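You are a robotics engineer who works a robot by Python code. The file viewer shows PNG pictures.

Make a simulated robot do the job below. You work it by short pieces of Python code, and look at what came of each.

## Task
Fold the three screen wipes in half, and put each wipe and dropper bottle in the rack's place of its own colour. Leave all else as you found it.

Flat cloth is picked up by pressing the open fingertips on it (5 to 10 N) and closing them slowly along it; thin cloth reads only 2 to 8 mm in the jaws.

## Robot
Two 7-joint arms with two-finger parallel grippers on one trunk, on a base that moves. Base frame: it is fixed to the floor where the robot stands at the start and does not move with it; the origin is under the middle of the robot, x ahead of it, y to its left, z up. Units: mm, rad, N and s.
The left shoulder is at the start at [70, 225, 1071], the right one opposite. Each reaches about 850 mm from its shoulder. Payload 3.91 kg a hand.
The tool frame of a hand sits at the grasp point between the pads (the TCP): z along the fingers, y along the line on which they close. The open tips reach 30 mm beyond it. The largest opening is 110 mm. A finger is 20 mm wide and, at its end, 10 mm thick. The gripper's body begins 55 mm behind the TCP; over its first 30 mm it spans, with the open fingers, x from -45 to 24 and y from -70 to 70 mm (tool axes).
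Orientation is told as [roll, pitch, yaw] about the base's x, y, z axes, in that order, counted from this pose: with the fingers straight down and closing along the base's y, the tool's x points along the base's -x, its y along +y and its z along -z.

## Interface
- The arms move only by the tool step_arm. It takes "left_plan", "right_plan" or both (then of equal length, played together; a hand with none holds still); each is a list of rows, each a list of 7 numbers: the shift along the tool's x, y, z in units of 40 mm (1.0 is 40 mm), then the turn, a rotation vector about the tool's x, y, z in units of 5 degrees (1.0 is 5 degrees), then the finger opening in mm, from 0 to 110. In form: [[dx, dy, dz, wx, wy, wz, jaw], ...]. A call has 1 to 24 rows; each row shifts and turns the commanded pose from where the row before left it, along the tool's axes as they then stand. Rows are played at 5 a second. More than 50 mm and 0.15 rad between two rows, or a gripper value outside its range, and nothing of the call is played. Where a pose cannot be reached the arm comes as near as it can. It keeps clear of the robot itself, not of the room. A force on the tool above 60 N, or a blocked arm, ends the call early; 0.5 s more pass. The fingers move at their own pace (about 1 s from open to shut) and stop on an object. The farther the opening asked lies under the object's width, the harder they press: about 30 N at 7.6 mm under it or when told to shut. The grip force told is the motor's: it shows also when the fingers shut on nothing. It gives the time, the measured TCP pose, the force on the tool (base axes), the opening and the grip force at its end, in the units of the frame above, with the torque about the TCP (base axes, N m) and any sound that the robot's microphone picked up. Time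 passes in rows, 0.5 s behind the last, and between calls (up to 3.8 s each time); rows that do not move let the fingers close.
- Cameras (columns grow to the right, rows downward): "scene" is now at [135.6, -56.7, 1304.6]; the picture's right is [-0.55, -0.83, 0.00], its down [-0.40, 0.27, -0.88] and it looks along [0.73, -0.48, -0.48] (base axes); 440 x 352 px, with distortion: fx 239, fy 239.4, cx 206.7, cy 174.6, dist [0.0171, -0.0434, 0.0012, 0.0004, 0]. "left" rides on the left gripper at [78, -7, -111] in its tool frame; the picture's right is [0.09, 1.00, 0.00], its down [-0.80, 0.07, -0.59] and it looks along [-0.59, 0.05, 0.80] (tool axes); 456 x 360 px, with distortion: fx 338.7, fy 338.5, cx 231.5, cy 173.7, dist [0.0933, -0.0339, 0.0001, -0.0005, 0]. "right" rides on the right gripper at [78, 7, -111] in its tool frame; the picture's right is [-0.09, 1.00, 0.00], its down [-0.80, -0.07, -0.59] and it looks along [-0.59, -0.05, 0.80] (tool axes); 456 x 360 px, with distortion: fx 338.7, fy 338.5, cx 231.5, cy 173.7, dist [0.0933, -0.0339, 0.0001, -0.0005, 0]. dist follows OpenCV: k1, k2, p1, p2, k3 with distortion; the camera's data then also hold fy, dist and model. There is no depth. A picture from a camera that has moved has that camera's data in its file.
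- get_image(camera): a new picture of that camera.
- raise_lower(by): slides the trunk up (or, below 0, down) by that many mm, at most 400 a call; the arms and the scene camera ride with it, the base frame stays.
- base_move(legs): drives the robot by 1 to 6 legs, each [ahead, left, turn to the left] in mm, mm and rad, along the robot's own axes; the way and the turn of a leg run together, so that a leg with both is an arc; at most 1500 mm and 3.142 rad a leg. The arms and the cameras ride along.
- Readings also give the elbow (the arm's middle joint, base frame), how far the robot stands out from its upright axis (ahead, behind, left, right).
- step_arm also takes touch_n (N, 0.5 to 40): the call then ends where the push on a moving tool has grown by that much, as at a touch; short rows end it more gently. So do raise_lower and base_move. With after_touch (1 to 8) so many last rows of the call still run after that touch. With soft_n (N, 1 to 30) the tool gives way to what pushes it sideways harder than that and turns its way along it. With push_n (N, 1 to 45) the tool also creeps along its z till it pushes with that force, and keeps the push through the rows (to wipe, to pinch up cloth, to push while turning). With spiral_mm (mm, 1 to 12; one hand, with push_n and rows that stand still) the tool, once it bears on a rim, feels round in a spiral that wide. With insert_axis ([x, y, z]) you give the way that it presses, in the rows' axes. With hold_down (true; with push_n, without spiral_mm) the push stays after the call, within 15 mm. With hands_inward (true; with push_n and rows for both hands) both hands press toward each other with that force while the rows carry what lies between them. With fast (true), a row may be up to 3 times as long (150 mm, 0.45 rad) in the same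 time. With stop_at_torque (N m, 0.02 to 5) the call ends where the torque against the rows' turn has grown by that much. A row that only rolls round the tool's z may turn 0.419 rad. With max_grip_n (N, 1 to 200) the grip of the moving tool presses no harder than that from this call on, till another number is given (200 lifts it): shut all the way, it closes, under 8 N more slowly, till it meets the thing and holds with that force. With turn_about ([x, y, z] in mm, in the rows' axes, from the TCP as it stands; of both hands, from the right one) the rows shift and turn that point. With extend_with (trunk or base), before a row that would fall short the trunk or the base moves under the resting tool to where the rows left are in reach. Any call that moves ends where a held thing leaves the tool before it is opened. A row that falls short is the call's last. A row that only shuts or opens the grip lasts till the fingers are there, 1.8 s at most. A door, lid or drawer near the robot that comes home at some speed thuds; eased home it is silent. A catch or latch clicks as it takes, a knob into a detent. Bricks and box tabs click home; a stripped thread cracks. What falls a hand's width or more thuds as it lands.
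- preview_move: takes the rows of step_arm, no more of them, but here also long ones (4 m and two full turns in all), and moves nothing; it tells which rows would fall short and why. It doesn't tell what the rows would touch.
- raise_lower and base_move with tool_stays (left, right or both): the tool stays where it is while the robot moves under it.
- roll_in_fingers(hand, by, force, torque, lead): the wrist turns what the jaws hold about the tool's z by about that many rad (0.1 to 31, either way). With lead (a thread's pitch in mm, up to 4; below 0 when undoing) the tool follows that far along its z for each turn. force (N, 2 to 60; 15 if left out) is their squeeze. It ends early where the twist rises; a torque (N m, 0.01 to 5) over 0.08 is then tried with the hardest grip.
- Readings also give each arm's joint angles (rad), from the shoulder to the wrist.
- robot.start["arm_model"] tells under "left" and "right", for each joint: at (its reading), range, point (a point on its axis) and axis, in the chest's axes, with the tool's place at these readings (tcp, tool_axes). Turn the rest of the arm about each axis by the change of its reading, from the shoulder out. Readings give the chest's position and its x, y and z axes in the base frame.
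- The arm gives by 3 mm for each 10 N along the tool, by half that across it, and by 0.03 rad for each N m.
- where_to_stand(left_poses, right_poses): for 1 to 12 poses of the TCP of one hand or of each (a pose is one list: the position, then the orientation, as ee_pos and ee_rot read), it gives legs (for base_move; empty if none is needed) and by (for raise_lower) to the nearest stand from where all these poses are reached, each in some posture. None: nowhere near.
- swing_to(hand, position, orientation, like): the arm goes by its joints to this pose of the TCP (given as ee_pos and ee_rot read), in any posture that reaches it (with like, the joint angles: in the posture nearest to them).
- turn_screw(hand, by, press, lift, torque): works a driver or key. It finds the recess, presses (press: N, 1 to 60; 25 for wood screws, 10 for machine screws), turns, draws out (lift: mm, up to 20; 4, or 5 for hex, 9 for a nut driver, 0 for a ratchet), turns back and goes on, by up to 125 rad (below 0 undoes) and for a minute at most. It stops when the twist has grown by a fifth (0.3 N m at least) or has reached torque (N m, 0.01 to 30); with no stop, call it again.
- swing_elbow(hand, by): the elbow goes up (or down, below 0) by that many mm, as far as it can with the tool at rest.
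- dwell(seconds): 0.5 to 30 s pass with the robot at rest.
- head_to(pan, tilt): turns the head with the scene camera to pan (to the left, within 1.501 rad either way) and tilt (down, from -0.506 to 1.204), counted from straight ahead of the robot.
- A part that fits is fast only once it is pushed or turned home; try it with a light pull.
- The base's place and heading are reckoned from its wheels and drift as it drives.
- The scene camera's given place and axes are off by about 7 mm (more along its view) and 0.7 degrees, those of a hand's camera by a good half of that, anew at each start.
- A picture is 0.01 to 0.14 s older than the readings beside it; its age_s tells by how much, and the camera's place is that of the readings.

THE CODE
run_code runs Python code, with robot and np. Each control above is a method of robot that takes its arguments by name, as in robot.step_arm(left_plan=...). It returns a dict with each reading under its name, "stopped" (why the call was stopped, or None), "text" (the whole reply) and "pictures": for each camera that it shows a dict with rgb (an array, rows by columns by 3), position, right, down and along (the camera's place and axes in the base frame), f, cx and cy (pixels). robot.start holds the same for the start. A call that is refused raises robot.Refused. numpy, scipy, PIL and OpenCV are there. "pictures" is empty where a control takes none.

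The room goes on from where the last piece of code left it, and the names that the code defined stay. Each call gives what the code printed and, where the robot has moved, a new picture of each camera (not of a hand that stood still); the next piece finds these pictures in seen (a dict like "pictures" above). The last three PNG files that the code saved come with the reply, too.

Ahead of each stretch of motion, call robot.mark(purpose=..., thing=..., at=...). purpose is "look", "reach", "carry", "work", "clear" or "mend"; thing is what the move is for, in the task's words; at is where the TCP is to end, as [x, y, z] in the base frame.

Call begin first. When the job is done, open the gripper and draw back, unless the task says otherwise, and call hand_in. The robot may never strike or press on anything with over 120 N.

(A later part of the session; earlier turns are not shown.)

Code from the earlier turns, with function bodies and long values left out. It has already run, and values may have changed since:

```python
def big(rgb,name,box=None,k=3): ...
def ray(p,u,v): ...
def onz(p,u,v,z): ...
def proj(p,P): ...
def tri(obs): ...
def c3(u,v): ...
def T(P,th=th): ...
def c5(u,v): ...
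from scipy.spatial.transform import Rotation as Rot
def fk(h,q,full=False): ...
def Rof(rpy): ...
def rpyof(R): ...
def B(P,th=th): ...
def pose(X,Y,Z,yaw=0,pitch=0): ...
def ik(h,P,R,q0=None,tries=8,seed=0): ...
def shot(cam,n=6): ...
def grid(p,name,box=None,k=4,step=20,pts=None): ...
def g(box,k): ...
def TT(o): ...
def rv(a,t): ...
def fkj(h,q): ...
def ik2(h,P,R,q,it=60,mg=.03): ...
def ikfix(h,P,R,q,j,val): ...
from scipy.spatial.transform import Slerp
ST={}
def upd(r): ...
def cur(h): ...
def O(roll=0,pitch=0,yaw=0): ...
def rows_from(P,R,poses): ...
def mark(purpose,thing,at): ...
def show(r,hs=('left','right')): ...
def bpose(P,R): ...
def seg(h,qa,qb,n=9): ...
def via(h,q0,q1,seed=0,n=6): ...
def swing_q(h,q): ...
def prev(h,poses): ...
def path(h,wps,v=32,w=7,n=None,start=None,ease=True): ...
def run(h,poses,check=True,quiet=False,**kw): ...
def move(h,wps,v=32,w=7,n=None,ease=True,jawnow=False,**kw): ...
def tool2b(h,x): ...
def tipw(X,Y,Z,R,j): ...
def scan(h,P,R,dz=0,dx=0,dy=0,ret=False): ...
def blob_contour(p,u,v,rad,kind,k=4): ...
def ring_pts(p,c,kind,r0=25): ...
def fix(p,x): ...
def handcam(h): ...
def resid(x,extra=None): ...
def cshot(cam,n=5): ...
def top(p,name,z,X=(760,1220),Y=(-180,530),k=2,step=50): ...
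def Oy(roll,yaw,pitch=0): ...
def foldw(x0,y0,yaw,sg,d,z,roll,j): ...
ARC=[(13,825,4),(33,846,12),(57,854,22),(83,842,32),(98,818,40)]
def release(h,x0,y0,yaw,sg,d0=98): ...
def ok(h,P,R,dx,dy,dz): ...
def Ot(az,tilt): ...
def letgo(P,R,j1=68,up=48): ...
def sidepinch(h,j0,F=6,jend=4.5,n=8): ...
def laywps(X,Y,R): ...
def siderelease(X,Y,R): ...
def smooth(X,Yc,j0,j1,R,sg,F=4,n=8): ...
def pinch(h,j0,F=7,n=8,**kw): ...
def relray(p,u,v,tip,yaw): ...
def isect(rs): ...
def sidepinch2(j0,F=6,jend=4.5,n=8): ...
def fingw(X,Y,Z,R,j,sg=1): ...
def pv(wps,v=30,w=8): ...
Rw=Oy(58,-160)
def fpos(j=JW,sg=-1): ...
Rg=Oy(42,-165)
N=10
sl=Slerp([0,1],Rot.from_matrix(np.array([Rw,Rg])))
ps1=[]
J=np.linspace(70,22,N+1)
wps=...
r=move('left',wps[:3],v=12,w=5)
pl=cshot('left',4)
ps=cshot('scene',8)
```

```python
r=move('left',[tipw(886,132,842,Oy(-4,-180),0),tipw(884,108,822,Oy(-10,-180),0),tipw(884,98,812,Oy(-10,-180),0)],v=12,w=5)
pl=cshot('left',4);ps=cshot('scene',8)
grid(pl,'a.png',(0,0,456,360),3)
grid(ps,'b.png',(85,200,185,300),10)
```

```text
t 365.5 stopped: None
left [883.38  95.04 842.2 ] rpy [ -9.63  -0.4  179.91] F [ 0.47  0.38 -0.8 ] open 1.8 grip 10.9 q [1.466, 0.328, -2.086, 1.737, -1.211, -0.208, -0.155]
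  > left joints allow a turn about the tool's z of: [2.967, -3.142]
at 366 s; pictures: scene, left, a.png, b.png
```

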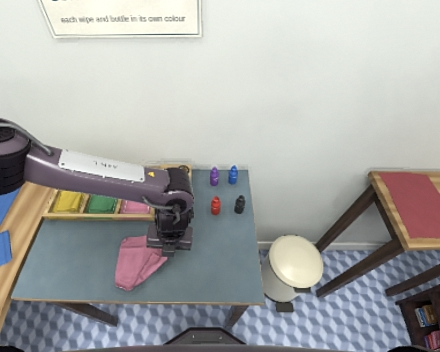

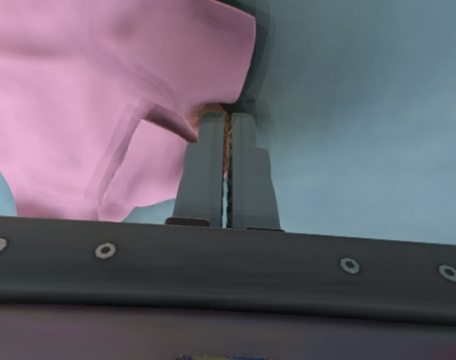

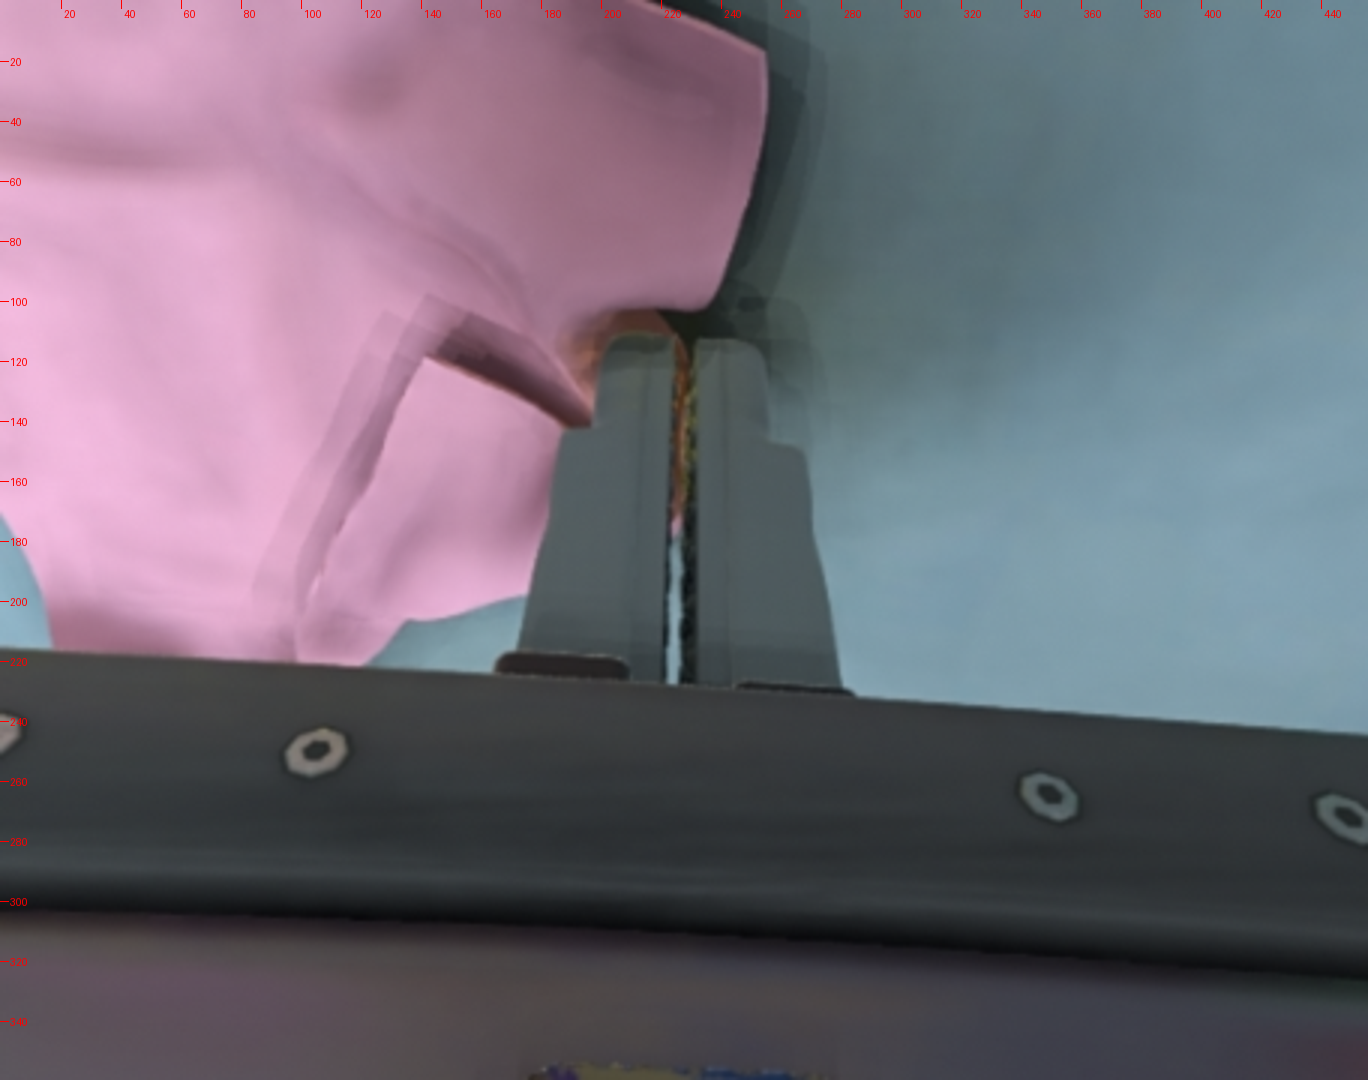

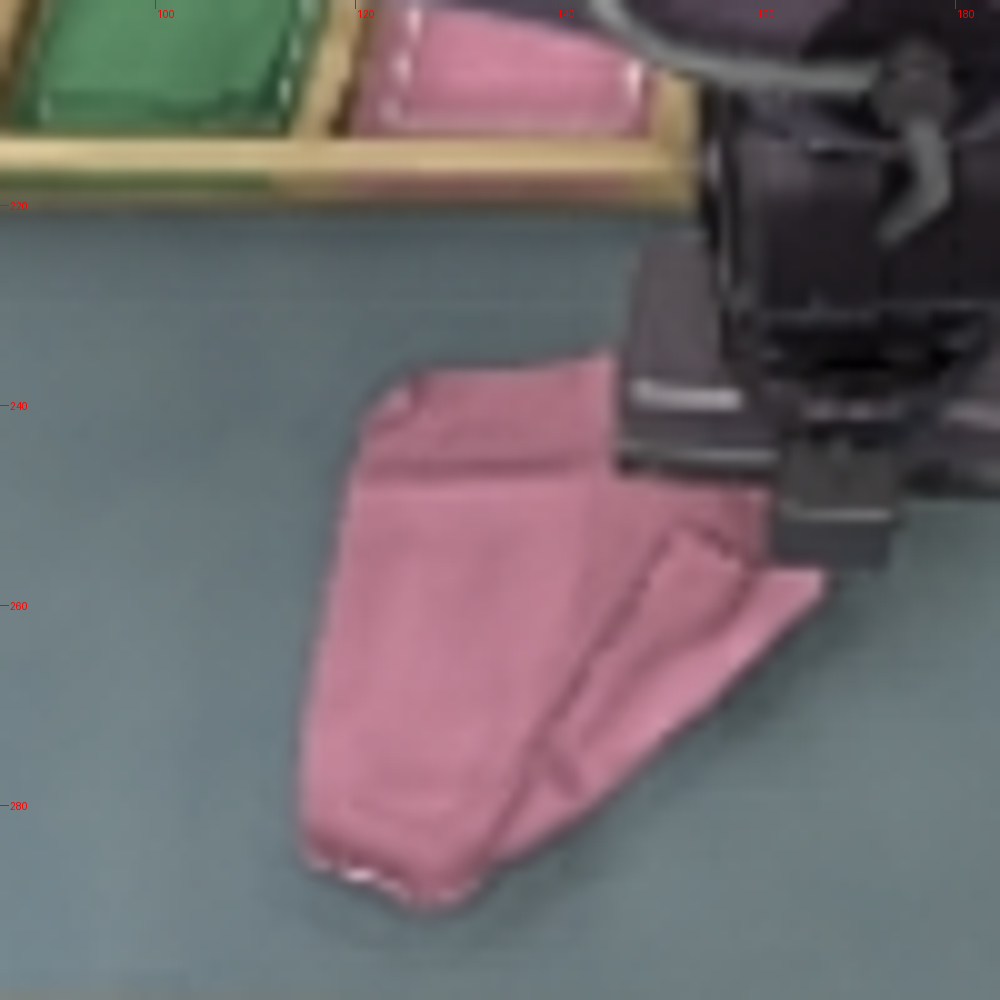

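```python
top(ps,'b.png',803,X=(750,1000),Y=(40,270),k=4,step=20)
top(pl,'c.png',803,X=(750,1000),Y=(40,270),k=4,step=20)
```

```text
at 366 s; pictures: b.png, c.png
```

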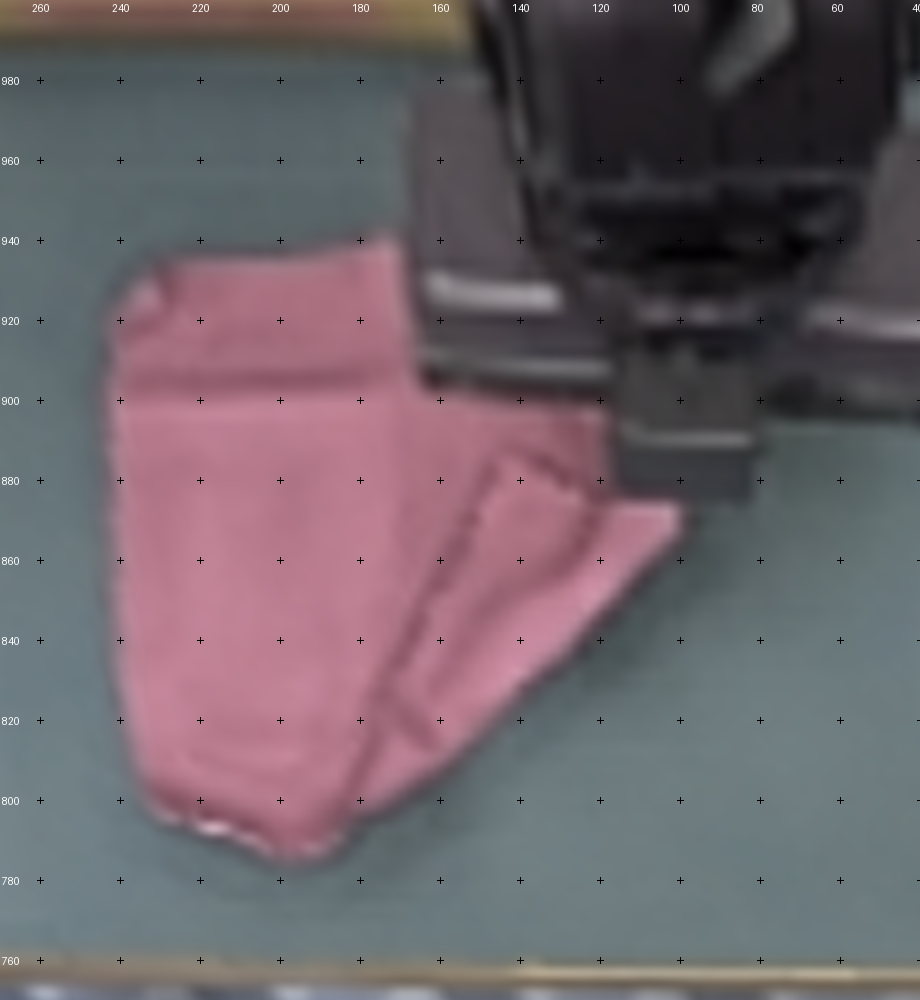

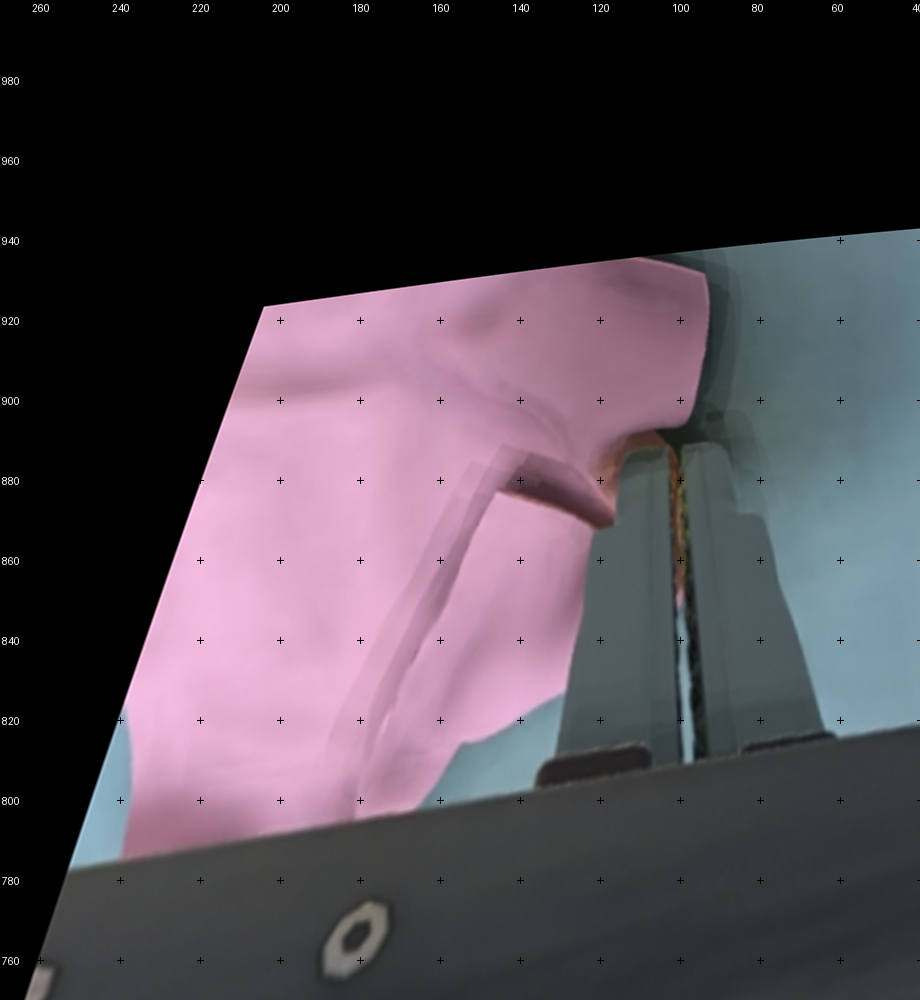

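```python
Rr_=Oy(-10,-180);Rs=Oy(1.3,-227)   # tool +y points to the near right; the -y finger pins
mark('work','pink wipe',(892,157,832))
ps1=[tipw(884,98,810,Rr_,0),tipw(884,98,810,Rr_,12),tipw(884,97,812,Rr_,14),tipw(884,94,824,Rr_,14)]
ps2=path('left',[tipw(885,100,846,Oy(-5,-190),10),tipw(891,152,845,Rs,3)],v=18,w=8,start=ps1[-1],ease=False)
r=run('left',ps1+ps2)
pl=cshot('left',4);ps=cshot('scene',8)
grid(pl,'a.png',(0,0,456,360),3)
top(ps,'b.png',803,X=(750,1000),Y=(40,270),k=4,step=20)
top(pl,'c.png',803,X=(750,1000),Y=(40,270),k=4,step=20)
```

```text
t 368.7 stopped: None
left [890.34 151.76 874.4 ] rpy [  1.32  -0.11 132.81] F [ 0.14 -0.01  0.7 ] open 3.2 grip 0.0 q [1.62, 0.667, -2.162, 1.93, -1.019, -0.133, -1.185]
  > left joints allow a turn about the tool's z of: [1.92, -4.363]
at 369 s; pictures: scene, left, a.png, b.png, c.png
```

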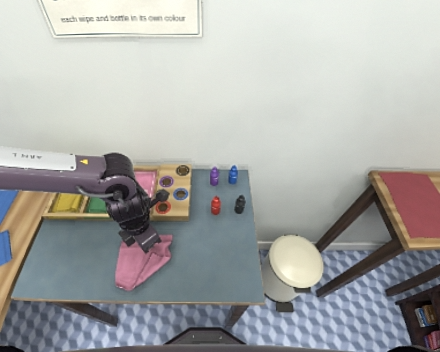

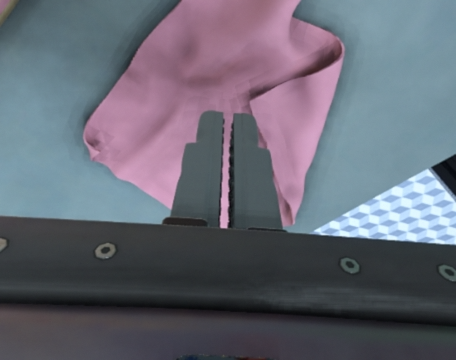

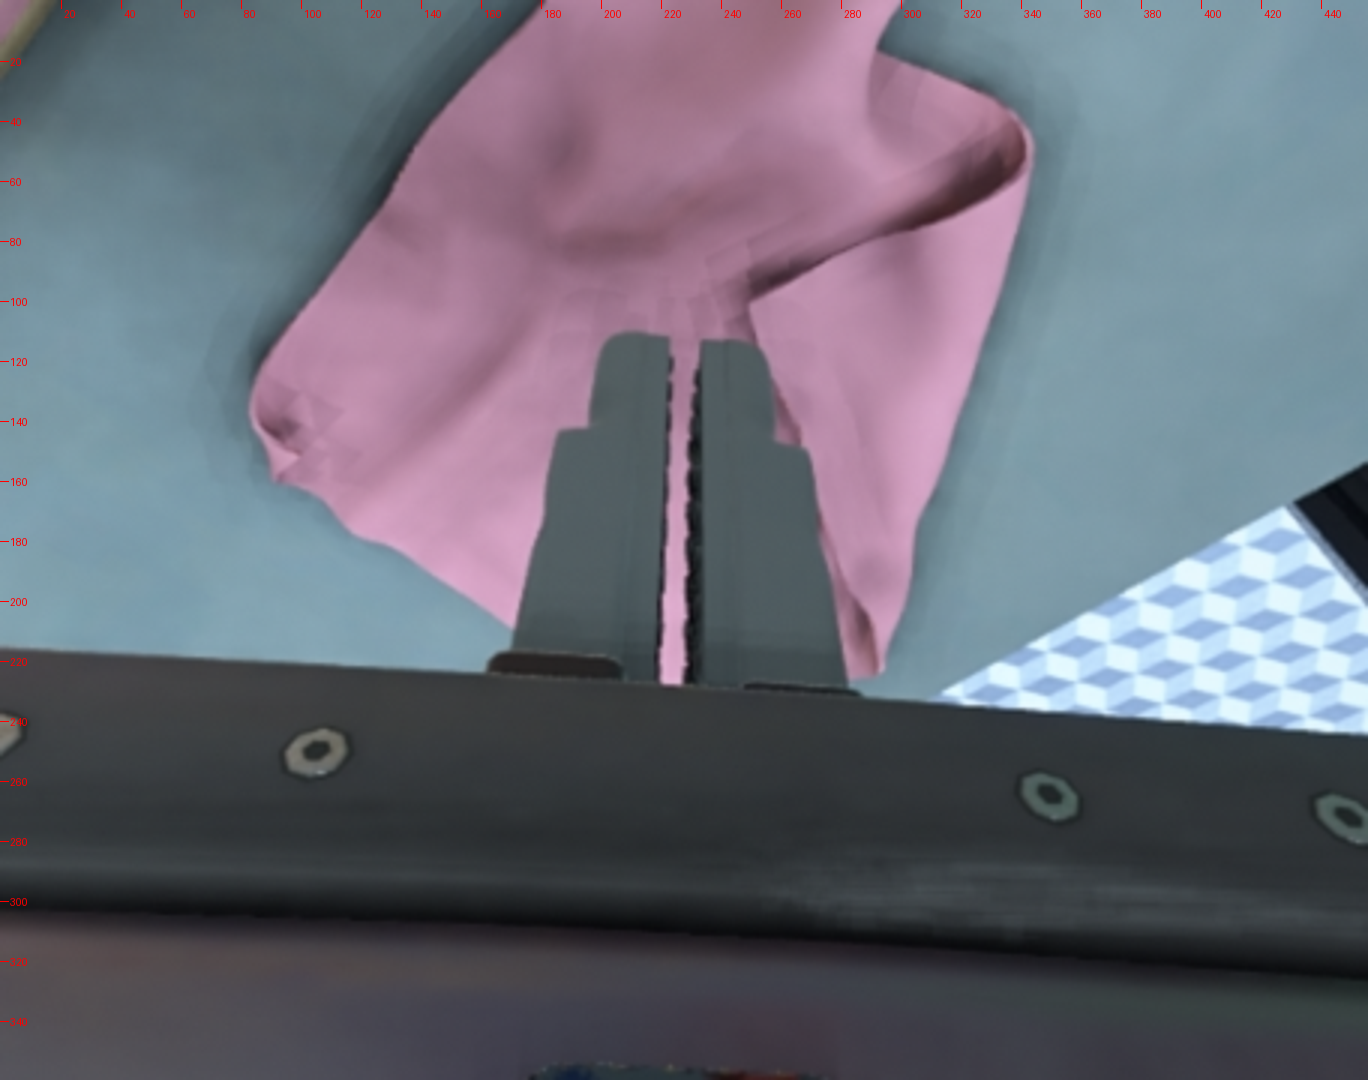

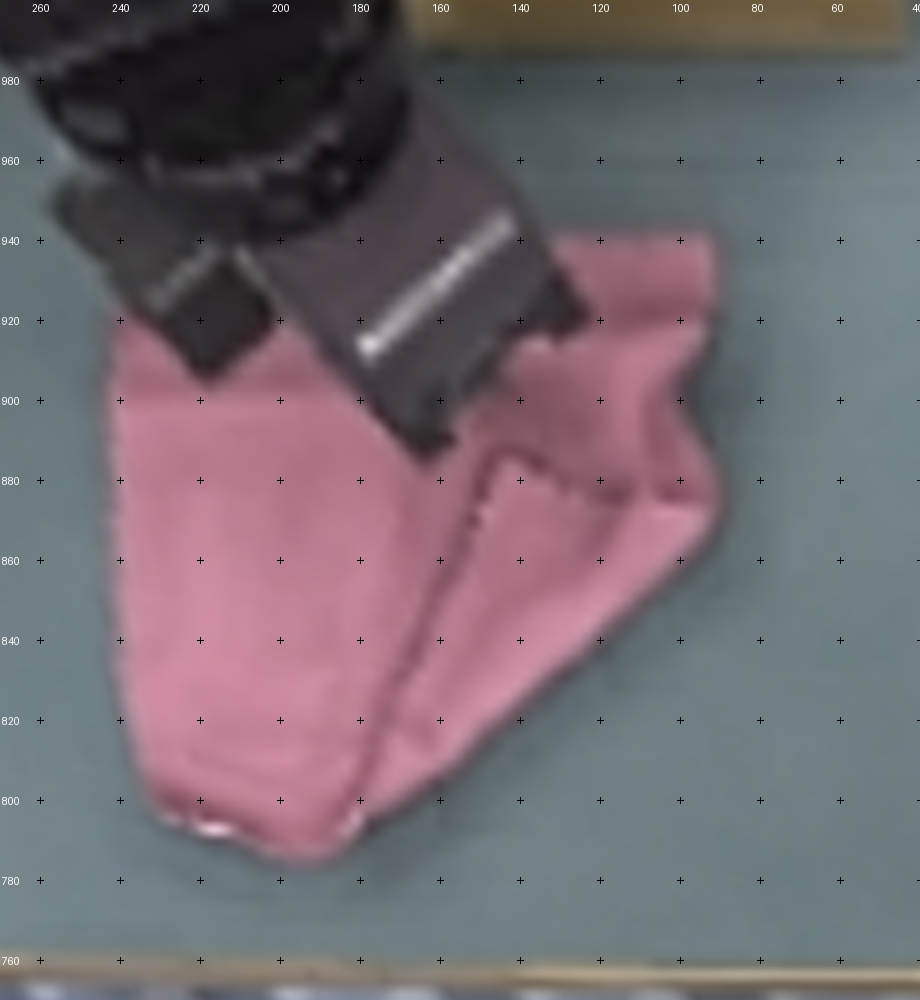

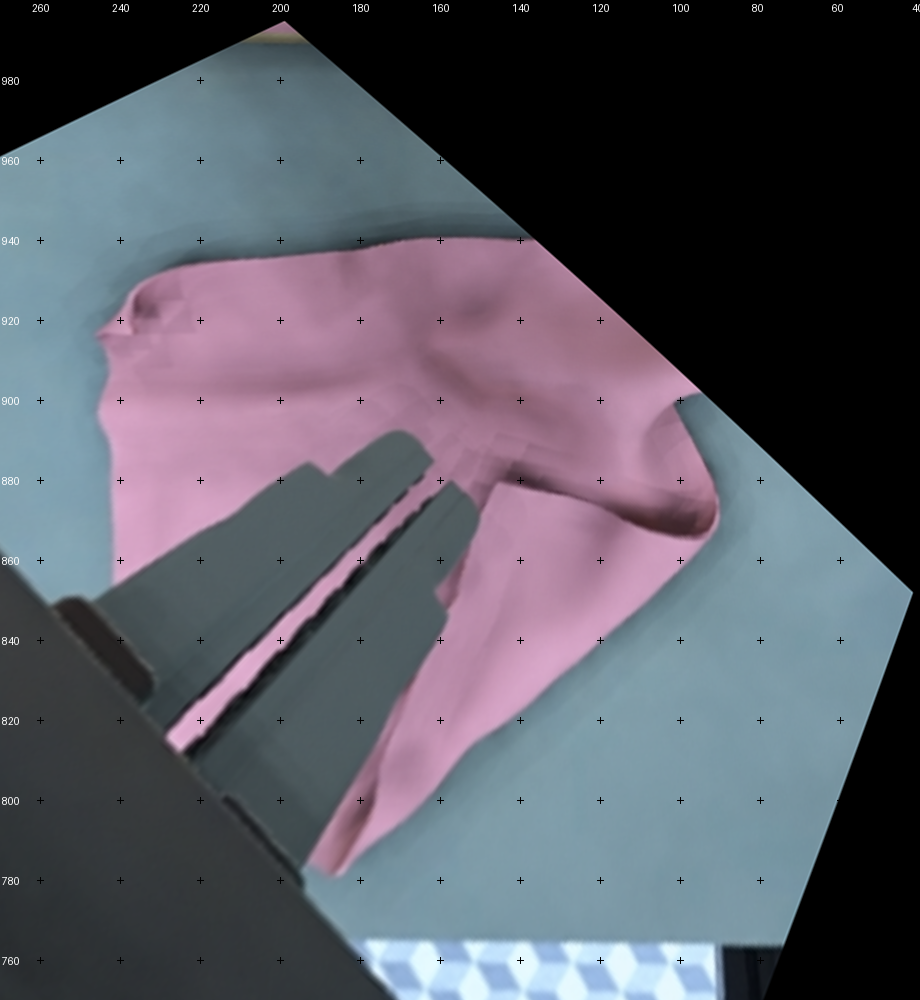

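```python
r=move('left',[tipw(880,165,826,Rs,3),tipw(879,166,809,Rs,3)],v=14,w=5,quiet=True)
r=move('left',[tipw(879,166,799,Rs,3)],v=5,ease=False,touch_n=3)
r=smooth(879,166,3,104,Rs,-1,F=5,n=14)
pl=cshot('left',4);ps=cshot('scene',8)
grid(pl,'a.png',(0,0,456,360),3)
top(ps,'b.png',803,X=(750,1000),Y=(40,270),k=4,step=20)
```

```text
t 371.6 stopped: stopped in row 3 (left hand): the force on the tool changed by as much as was asked; the commanded pose now lies on the row's line, as far along as the tool got
left [879.07 165.92 830.9 ] rpy [  0.74   0.17 133.33] F [ 0.11 -0.3   1.4 ] open 2.9 grip 0.1 q [1.492, 0.709, -2.155, 1.887, -0.965, -0.232, -1.264]
  > left joints allow a turn about the tool's z of: [1.92, -4.538]
  > stopped in row 3 (left hand): the force on the tool changed by as much as was asked; the commanded pose now lies on the row's line, as far along as the tool got
t 375.4 stopped: None
left [843.53 134.82 831.2 ] rpy [  0.23   0.29 133.44] F [2.46 3.16 3.4 ] open 103.9 grip 1.2 q [1.452, 0.639, -2.135, 1.969, -0.998, -0.321, -1.121]
  > left joints allow a turn about the tool's z of: [2.094, -4.363]
at 375 s; pictures: scene, left, a.png, b.png
```

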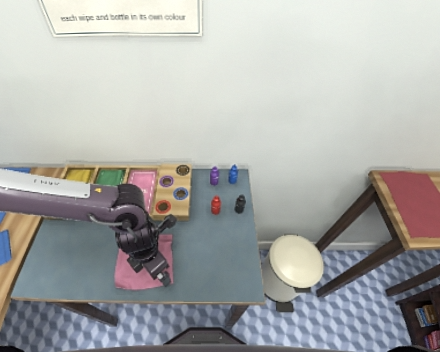

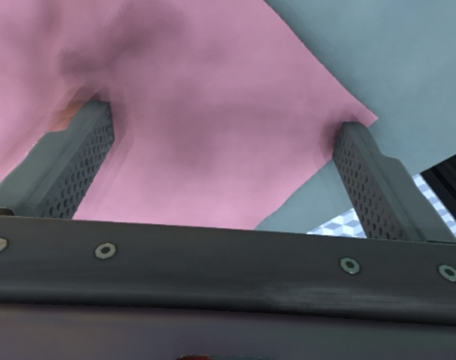

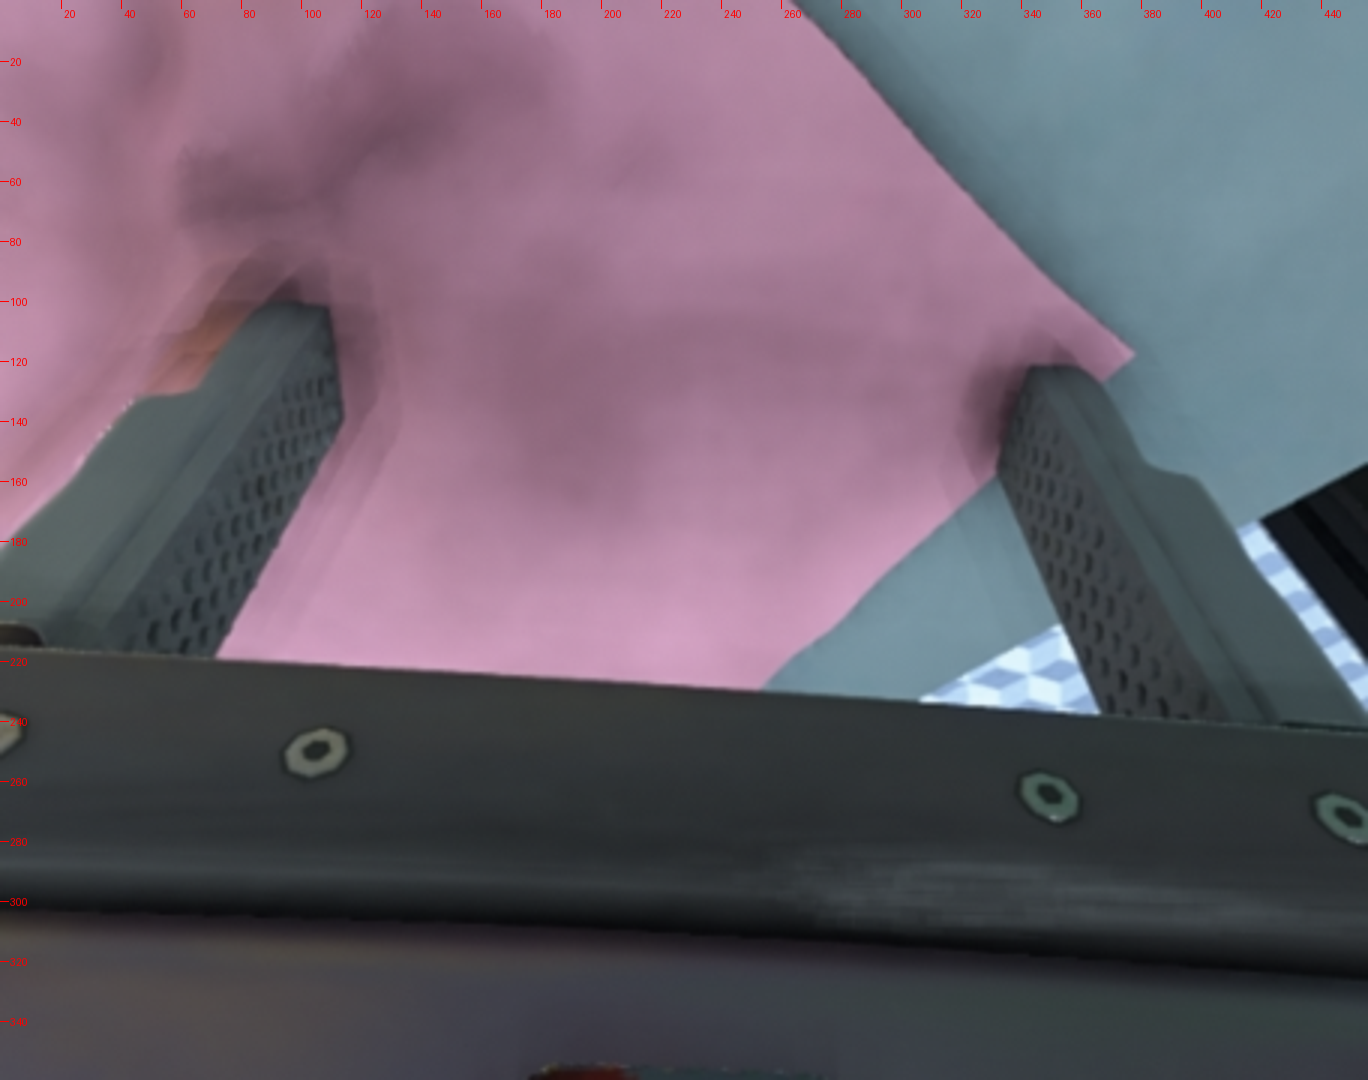

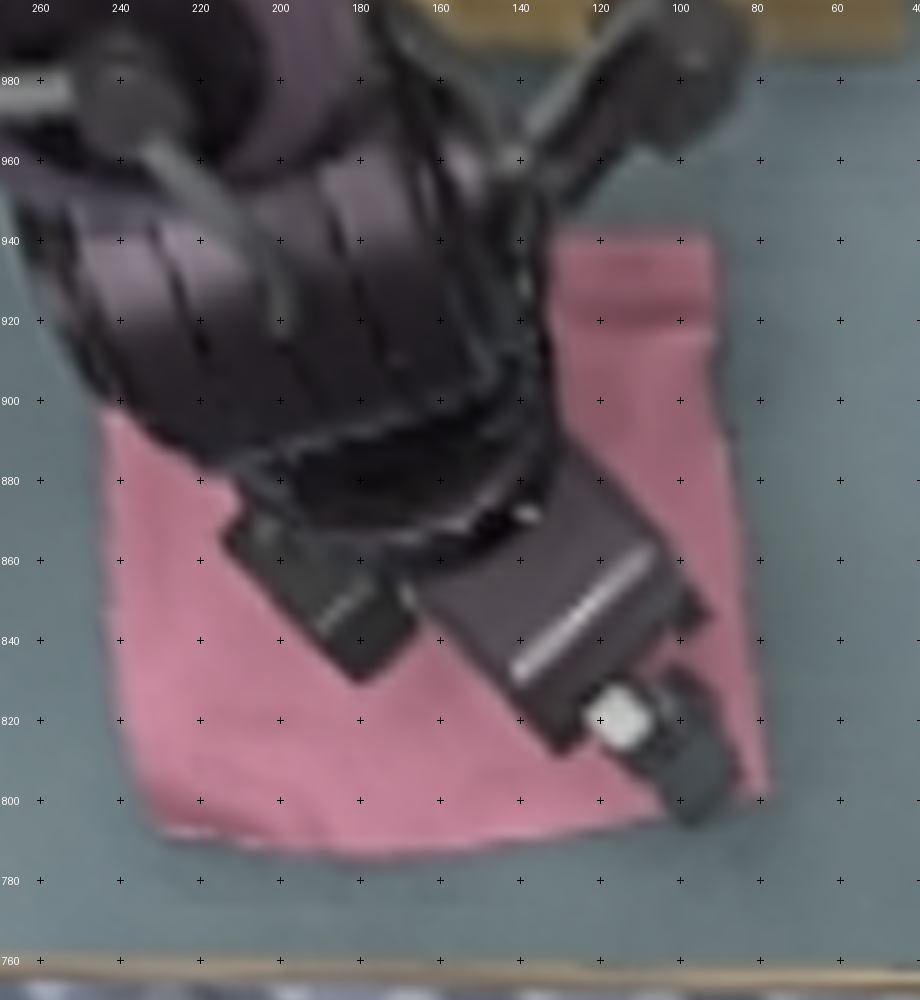

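```python
Rs2=Oy(-1.0,-227)
mark('work','pink wipe',(912,223,831))
r=move('left',[tipw(845,136,818,Rs,104),tipw(858,160,836,Oy(0,-227),50),tipw(876,188,832,Rs2,3),tipw(884,197,820,Rs2,3),tipw(885,198,810,Rs2,3)],v=12,w=5,quiet=True)
pl0=cshot('left',3);top(pl0,'b.png',803,X=(840,980),Y=(150,280),k=6,step=10)
print(cur('left')[0],ST['left_opening'])
```

```text
[882.32 194.09 837.6 ] 4.0
at 378 s; pictures: scene, left, b.png
```

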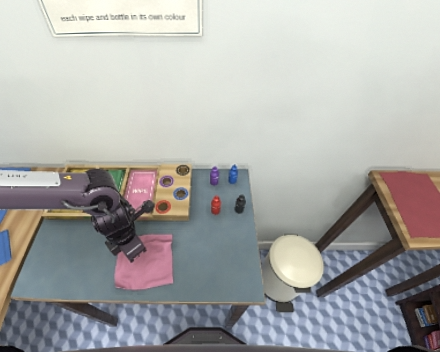

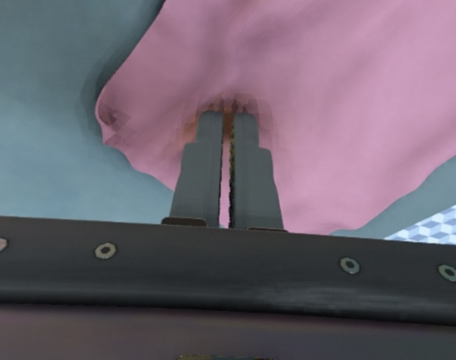

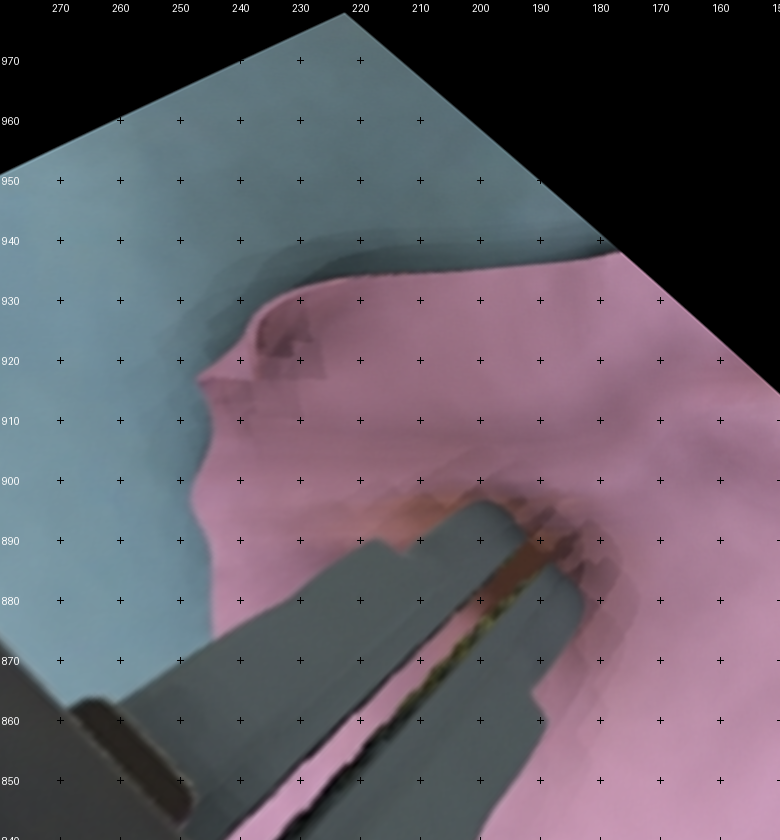

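```python
r=move('left',[tipw(883,195,799,Rs2,3)],v=5,ease=False,touch_n=3)
r=smooth(883,195,3,72,Rs2,1,F=6,n=11)
pl0=cshot('left',3);grid(pl0,'b.png',(0,0,456,360),2)
P,R=cur('left')
Rs3=Oy(0,-270)
r=move('left',[tipw(P[0],P[1],818,Rs2,72),tipw(890,215,842,Oy(0,-245),40),tipw(862,212,846,Oy(0,-270),3)],v=14,w=6)
pl=cshot('left',4);ps=cshot('scene',8)
grid(pl,'a.png',(0,0,456,360),3)
top(pl,'c.png',803,X=(750,1000),Y=(40,270),k=4,step=20)
```

```text
t 379.3 stopped: stopped in row 2 (left hand): the force on the tool changed by as much as was asked; the commanded pose now lies on the row's line, as far along as the tool got
left [883.72 195.23 831.  ] rpy [ -0.63  -0.34 132.75] F [ 0.5 -1.4 -0.1] open 2.6 grip 0.0 q [1.492, 0.778, -2.154, 1.887, -0.977, -0.251, -1.342]
  > left joints allow a turn about the tool's z of: [1.745, -4.538]
  > stopped in row 2 (left hand): the force on the tool changed by as much as was asked; the commanded pose now lies on the row's line, as far along as the tool got
t 382.4 stopped: None
left [907.89 216.7  831.5 ] rpy [ -0.17  -0.17 132.81] F [-2.51 -2.3   3.5 ] open 71.8 grip 0.1 q [1.506, 0.808, -2.154, 1.81, -0.963, -0.188, -1.438]
  > left joints allow a turn about the tool's z of: [1.745, -4.538]
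t 385.8 stopped: None
left [862.02 213.03 873.7 ] rpy [-0.34 -0.29 90.3 ] F [-0.62 -0.5   0.1 ] open 1.9 grip 0.0 q [1.623, 0.915, -2.182, 2.063, -1.044, -0.237, -2.059]
  > left joints allow a turn about the tool's z of: [1.047, -5.061]
at 386 s; pictures: scene, left, b.png, a.png, c.png
```

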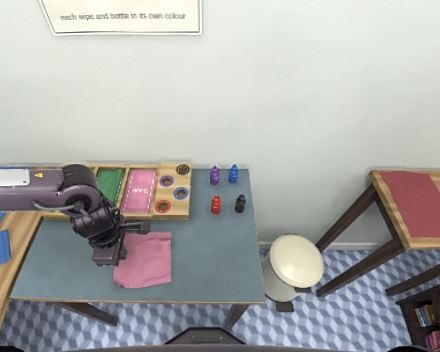

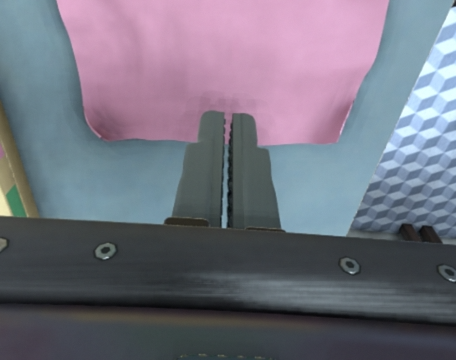

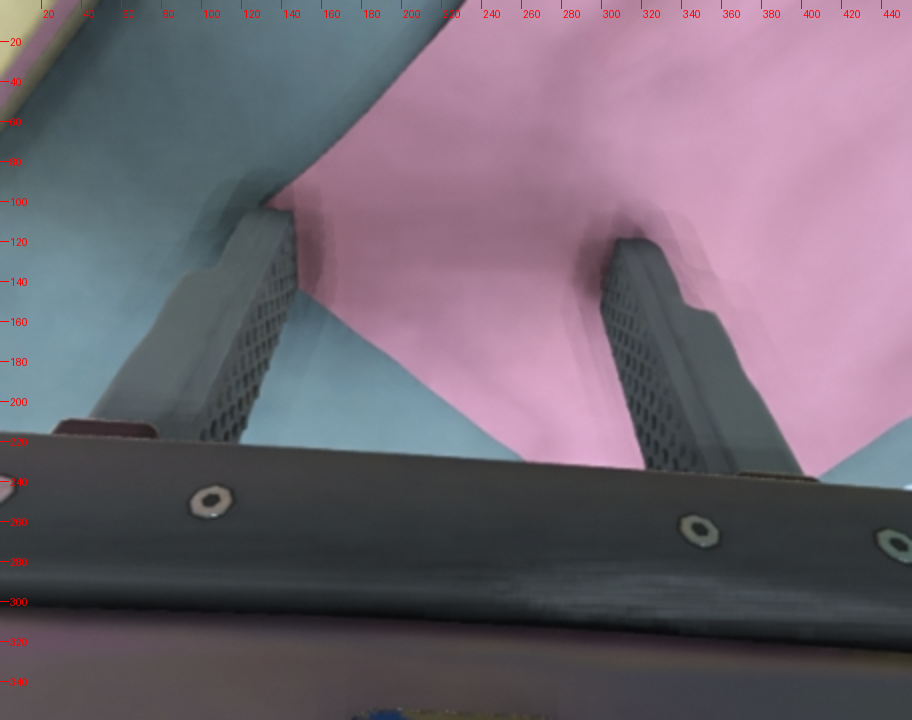

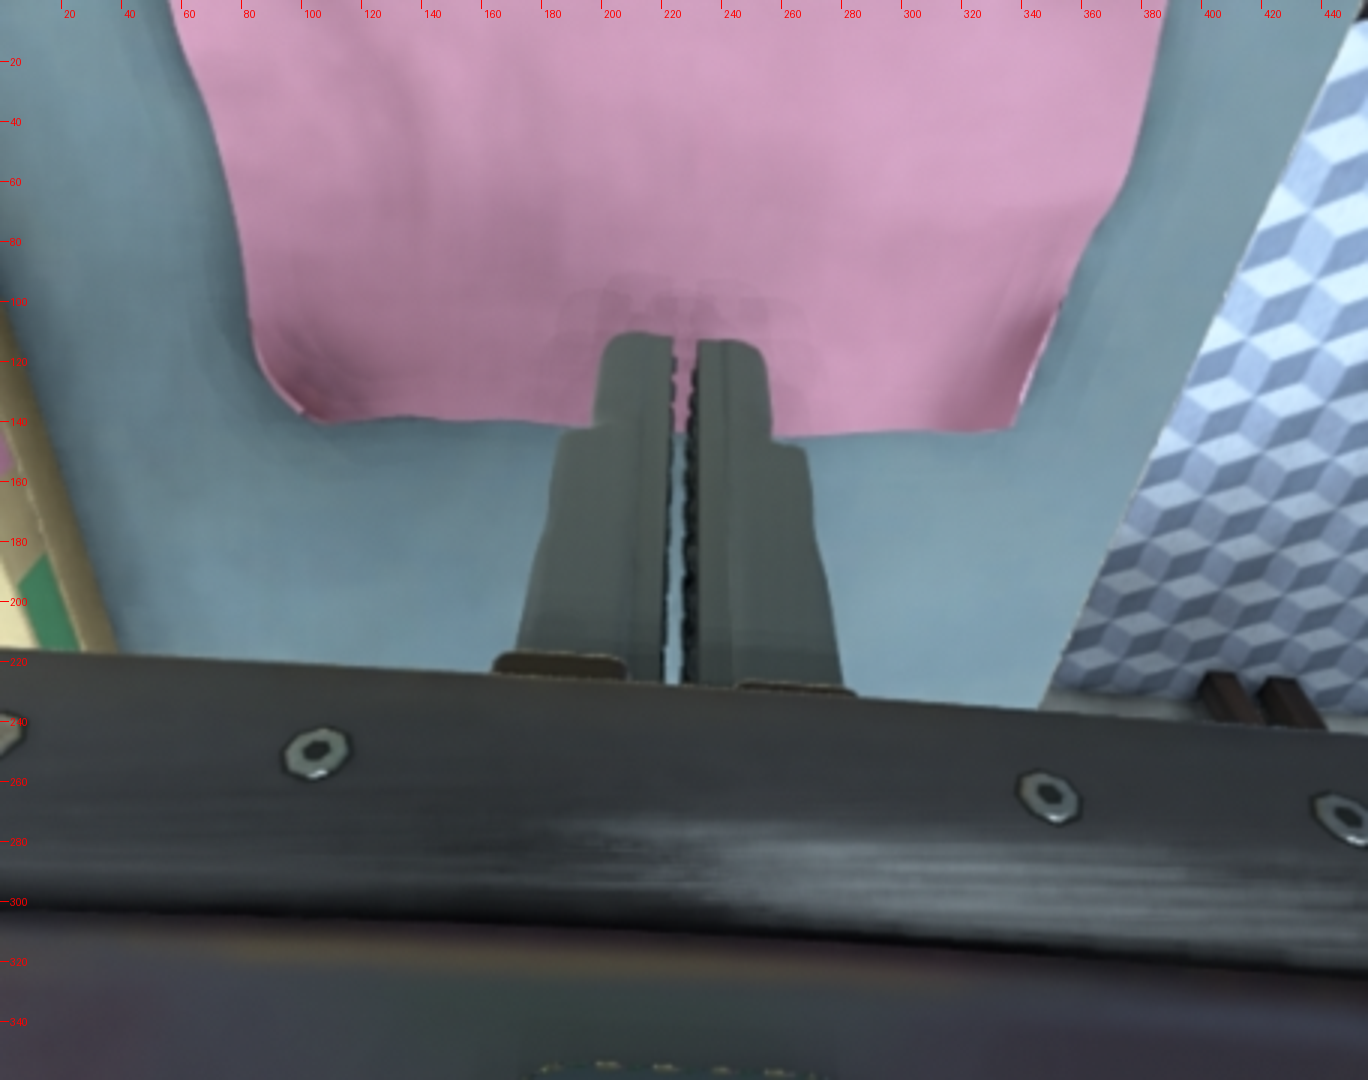

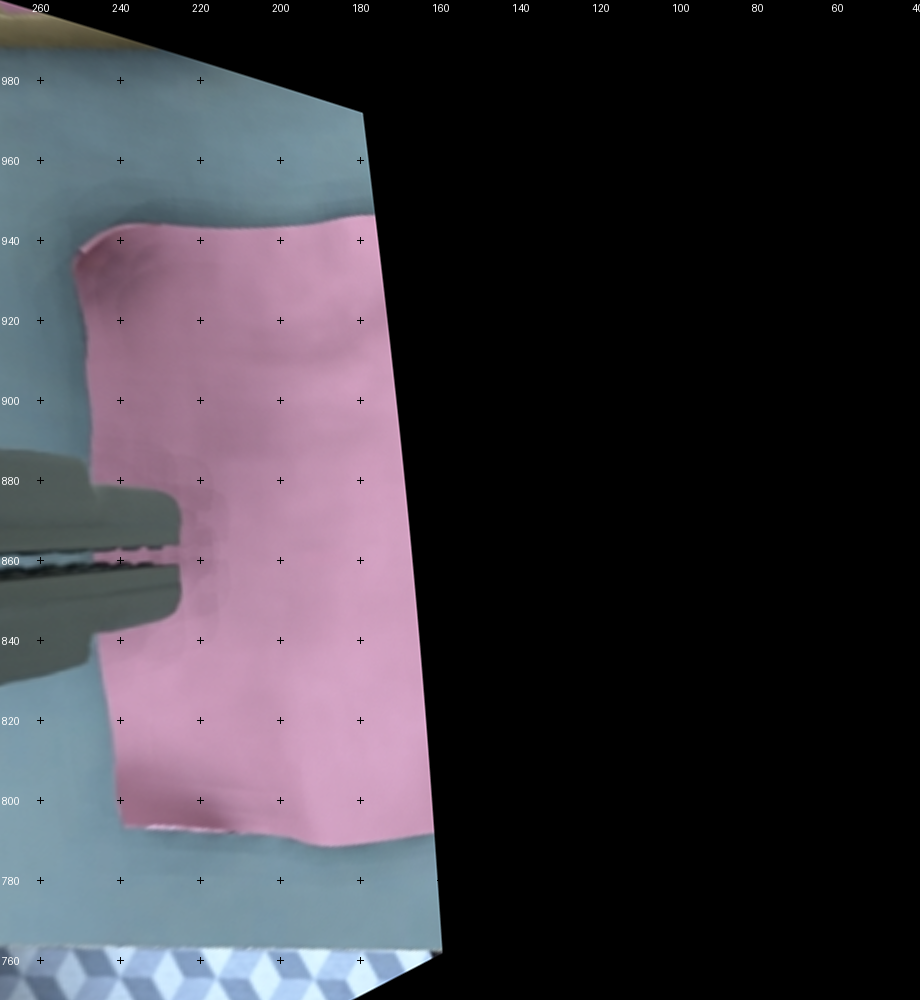

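```python
Rs3=Oy(1.2,-270)
mark('work','pink wipe',(812,228,831))
r=move('left',[tipw(840,226,825,Rs3,3),tipw(834,228,809,Rs3,3)],v=14,w=5,quiet=True)
r=move('left',[tipw(834,228,799,Rs3,3)],v=5,ease=False,touch_n=3)
r=smooth(834,228,3,42,Rs3,-1,F=6,n=7)
P,R=cur('left')
mark('reach','pink wipe',(870,92,865))
r=move('left',[tipw(P[0],P[1],818,Rs3,42),tipw(835,190,845,Oy(0,-245),34),tipw(868,100,850,Oy(0,-176),24)],v=20,w=8)
pl=cshot('left',4);ps=cshot('scene',8)
grid(pl,'a.png',(0,0,456,360),3)
top(ps,'b.png',802,X=(750,1000),Y=(40,270),k=4,step=20)
top(pl,'c.png',802,X=(750,1000),Y=(40,270),k=4,step=20)
print(ARC)
```

```text
t 388.6 stopped: stopped in row 2 (left hand): the force on the tool changed by as much as was asked; the commanded pose now lies on the row's line, as far along as the tool got
left [833.8  228.22 831.6 ] rpy [ 1.49 -0.06 89.84] F [-0.22  0.59  2.4 ] open 1.9 grip 0.1 q [1.461, 0.963, -2.162, 2.018, -0.977, -0.316, -2.169]
  > left joints allow a turn about the tool's z of: [0.873, -5.236]
  > stopped in row 2 (left hand): the force on the tool changed by as much as was asked; the commanded pose now lies on the row's line, as far along as the tool got
t 391.3 stopped: None
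left [816.41 227.1  832.3 ] rpy [ 0.92  0.46 89.9 ] F [2.51 0.24 7.3 ] open 42.1 grip 0.4 q [1.447, 1.005, -2.176, 2.075, -0.955, -0.367, -2.173]
  > left joints allow a turn about the tool's z of: [0.873, -5.236]
t 395.3 stopped: None
left [865.86 100.25 876.  ] rpy [  -0.23   -0.63 -176.02] F [-0.51 -0.16  0.5 ] open 23.8 grip 0.0 q [1.356, 0.6, -1.829, 1.934, -1.279, -0.29, -0.187]
  > left joints allow a turn about the tool's z of: [3.142, -3.142]
[(13, 825, 4), (33, 846, 12), (57, 854, 22), (83, 842, 32), (98, 818, 40)]
at 395 s; pictures: scene, left, a.png, b.png, c.png
```

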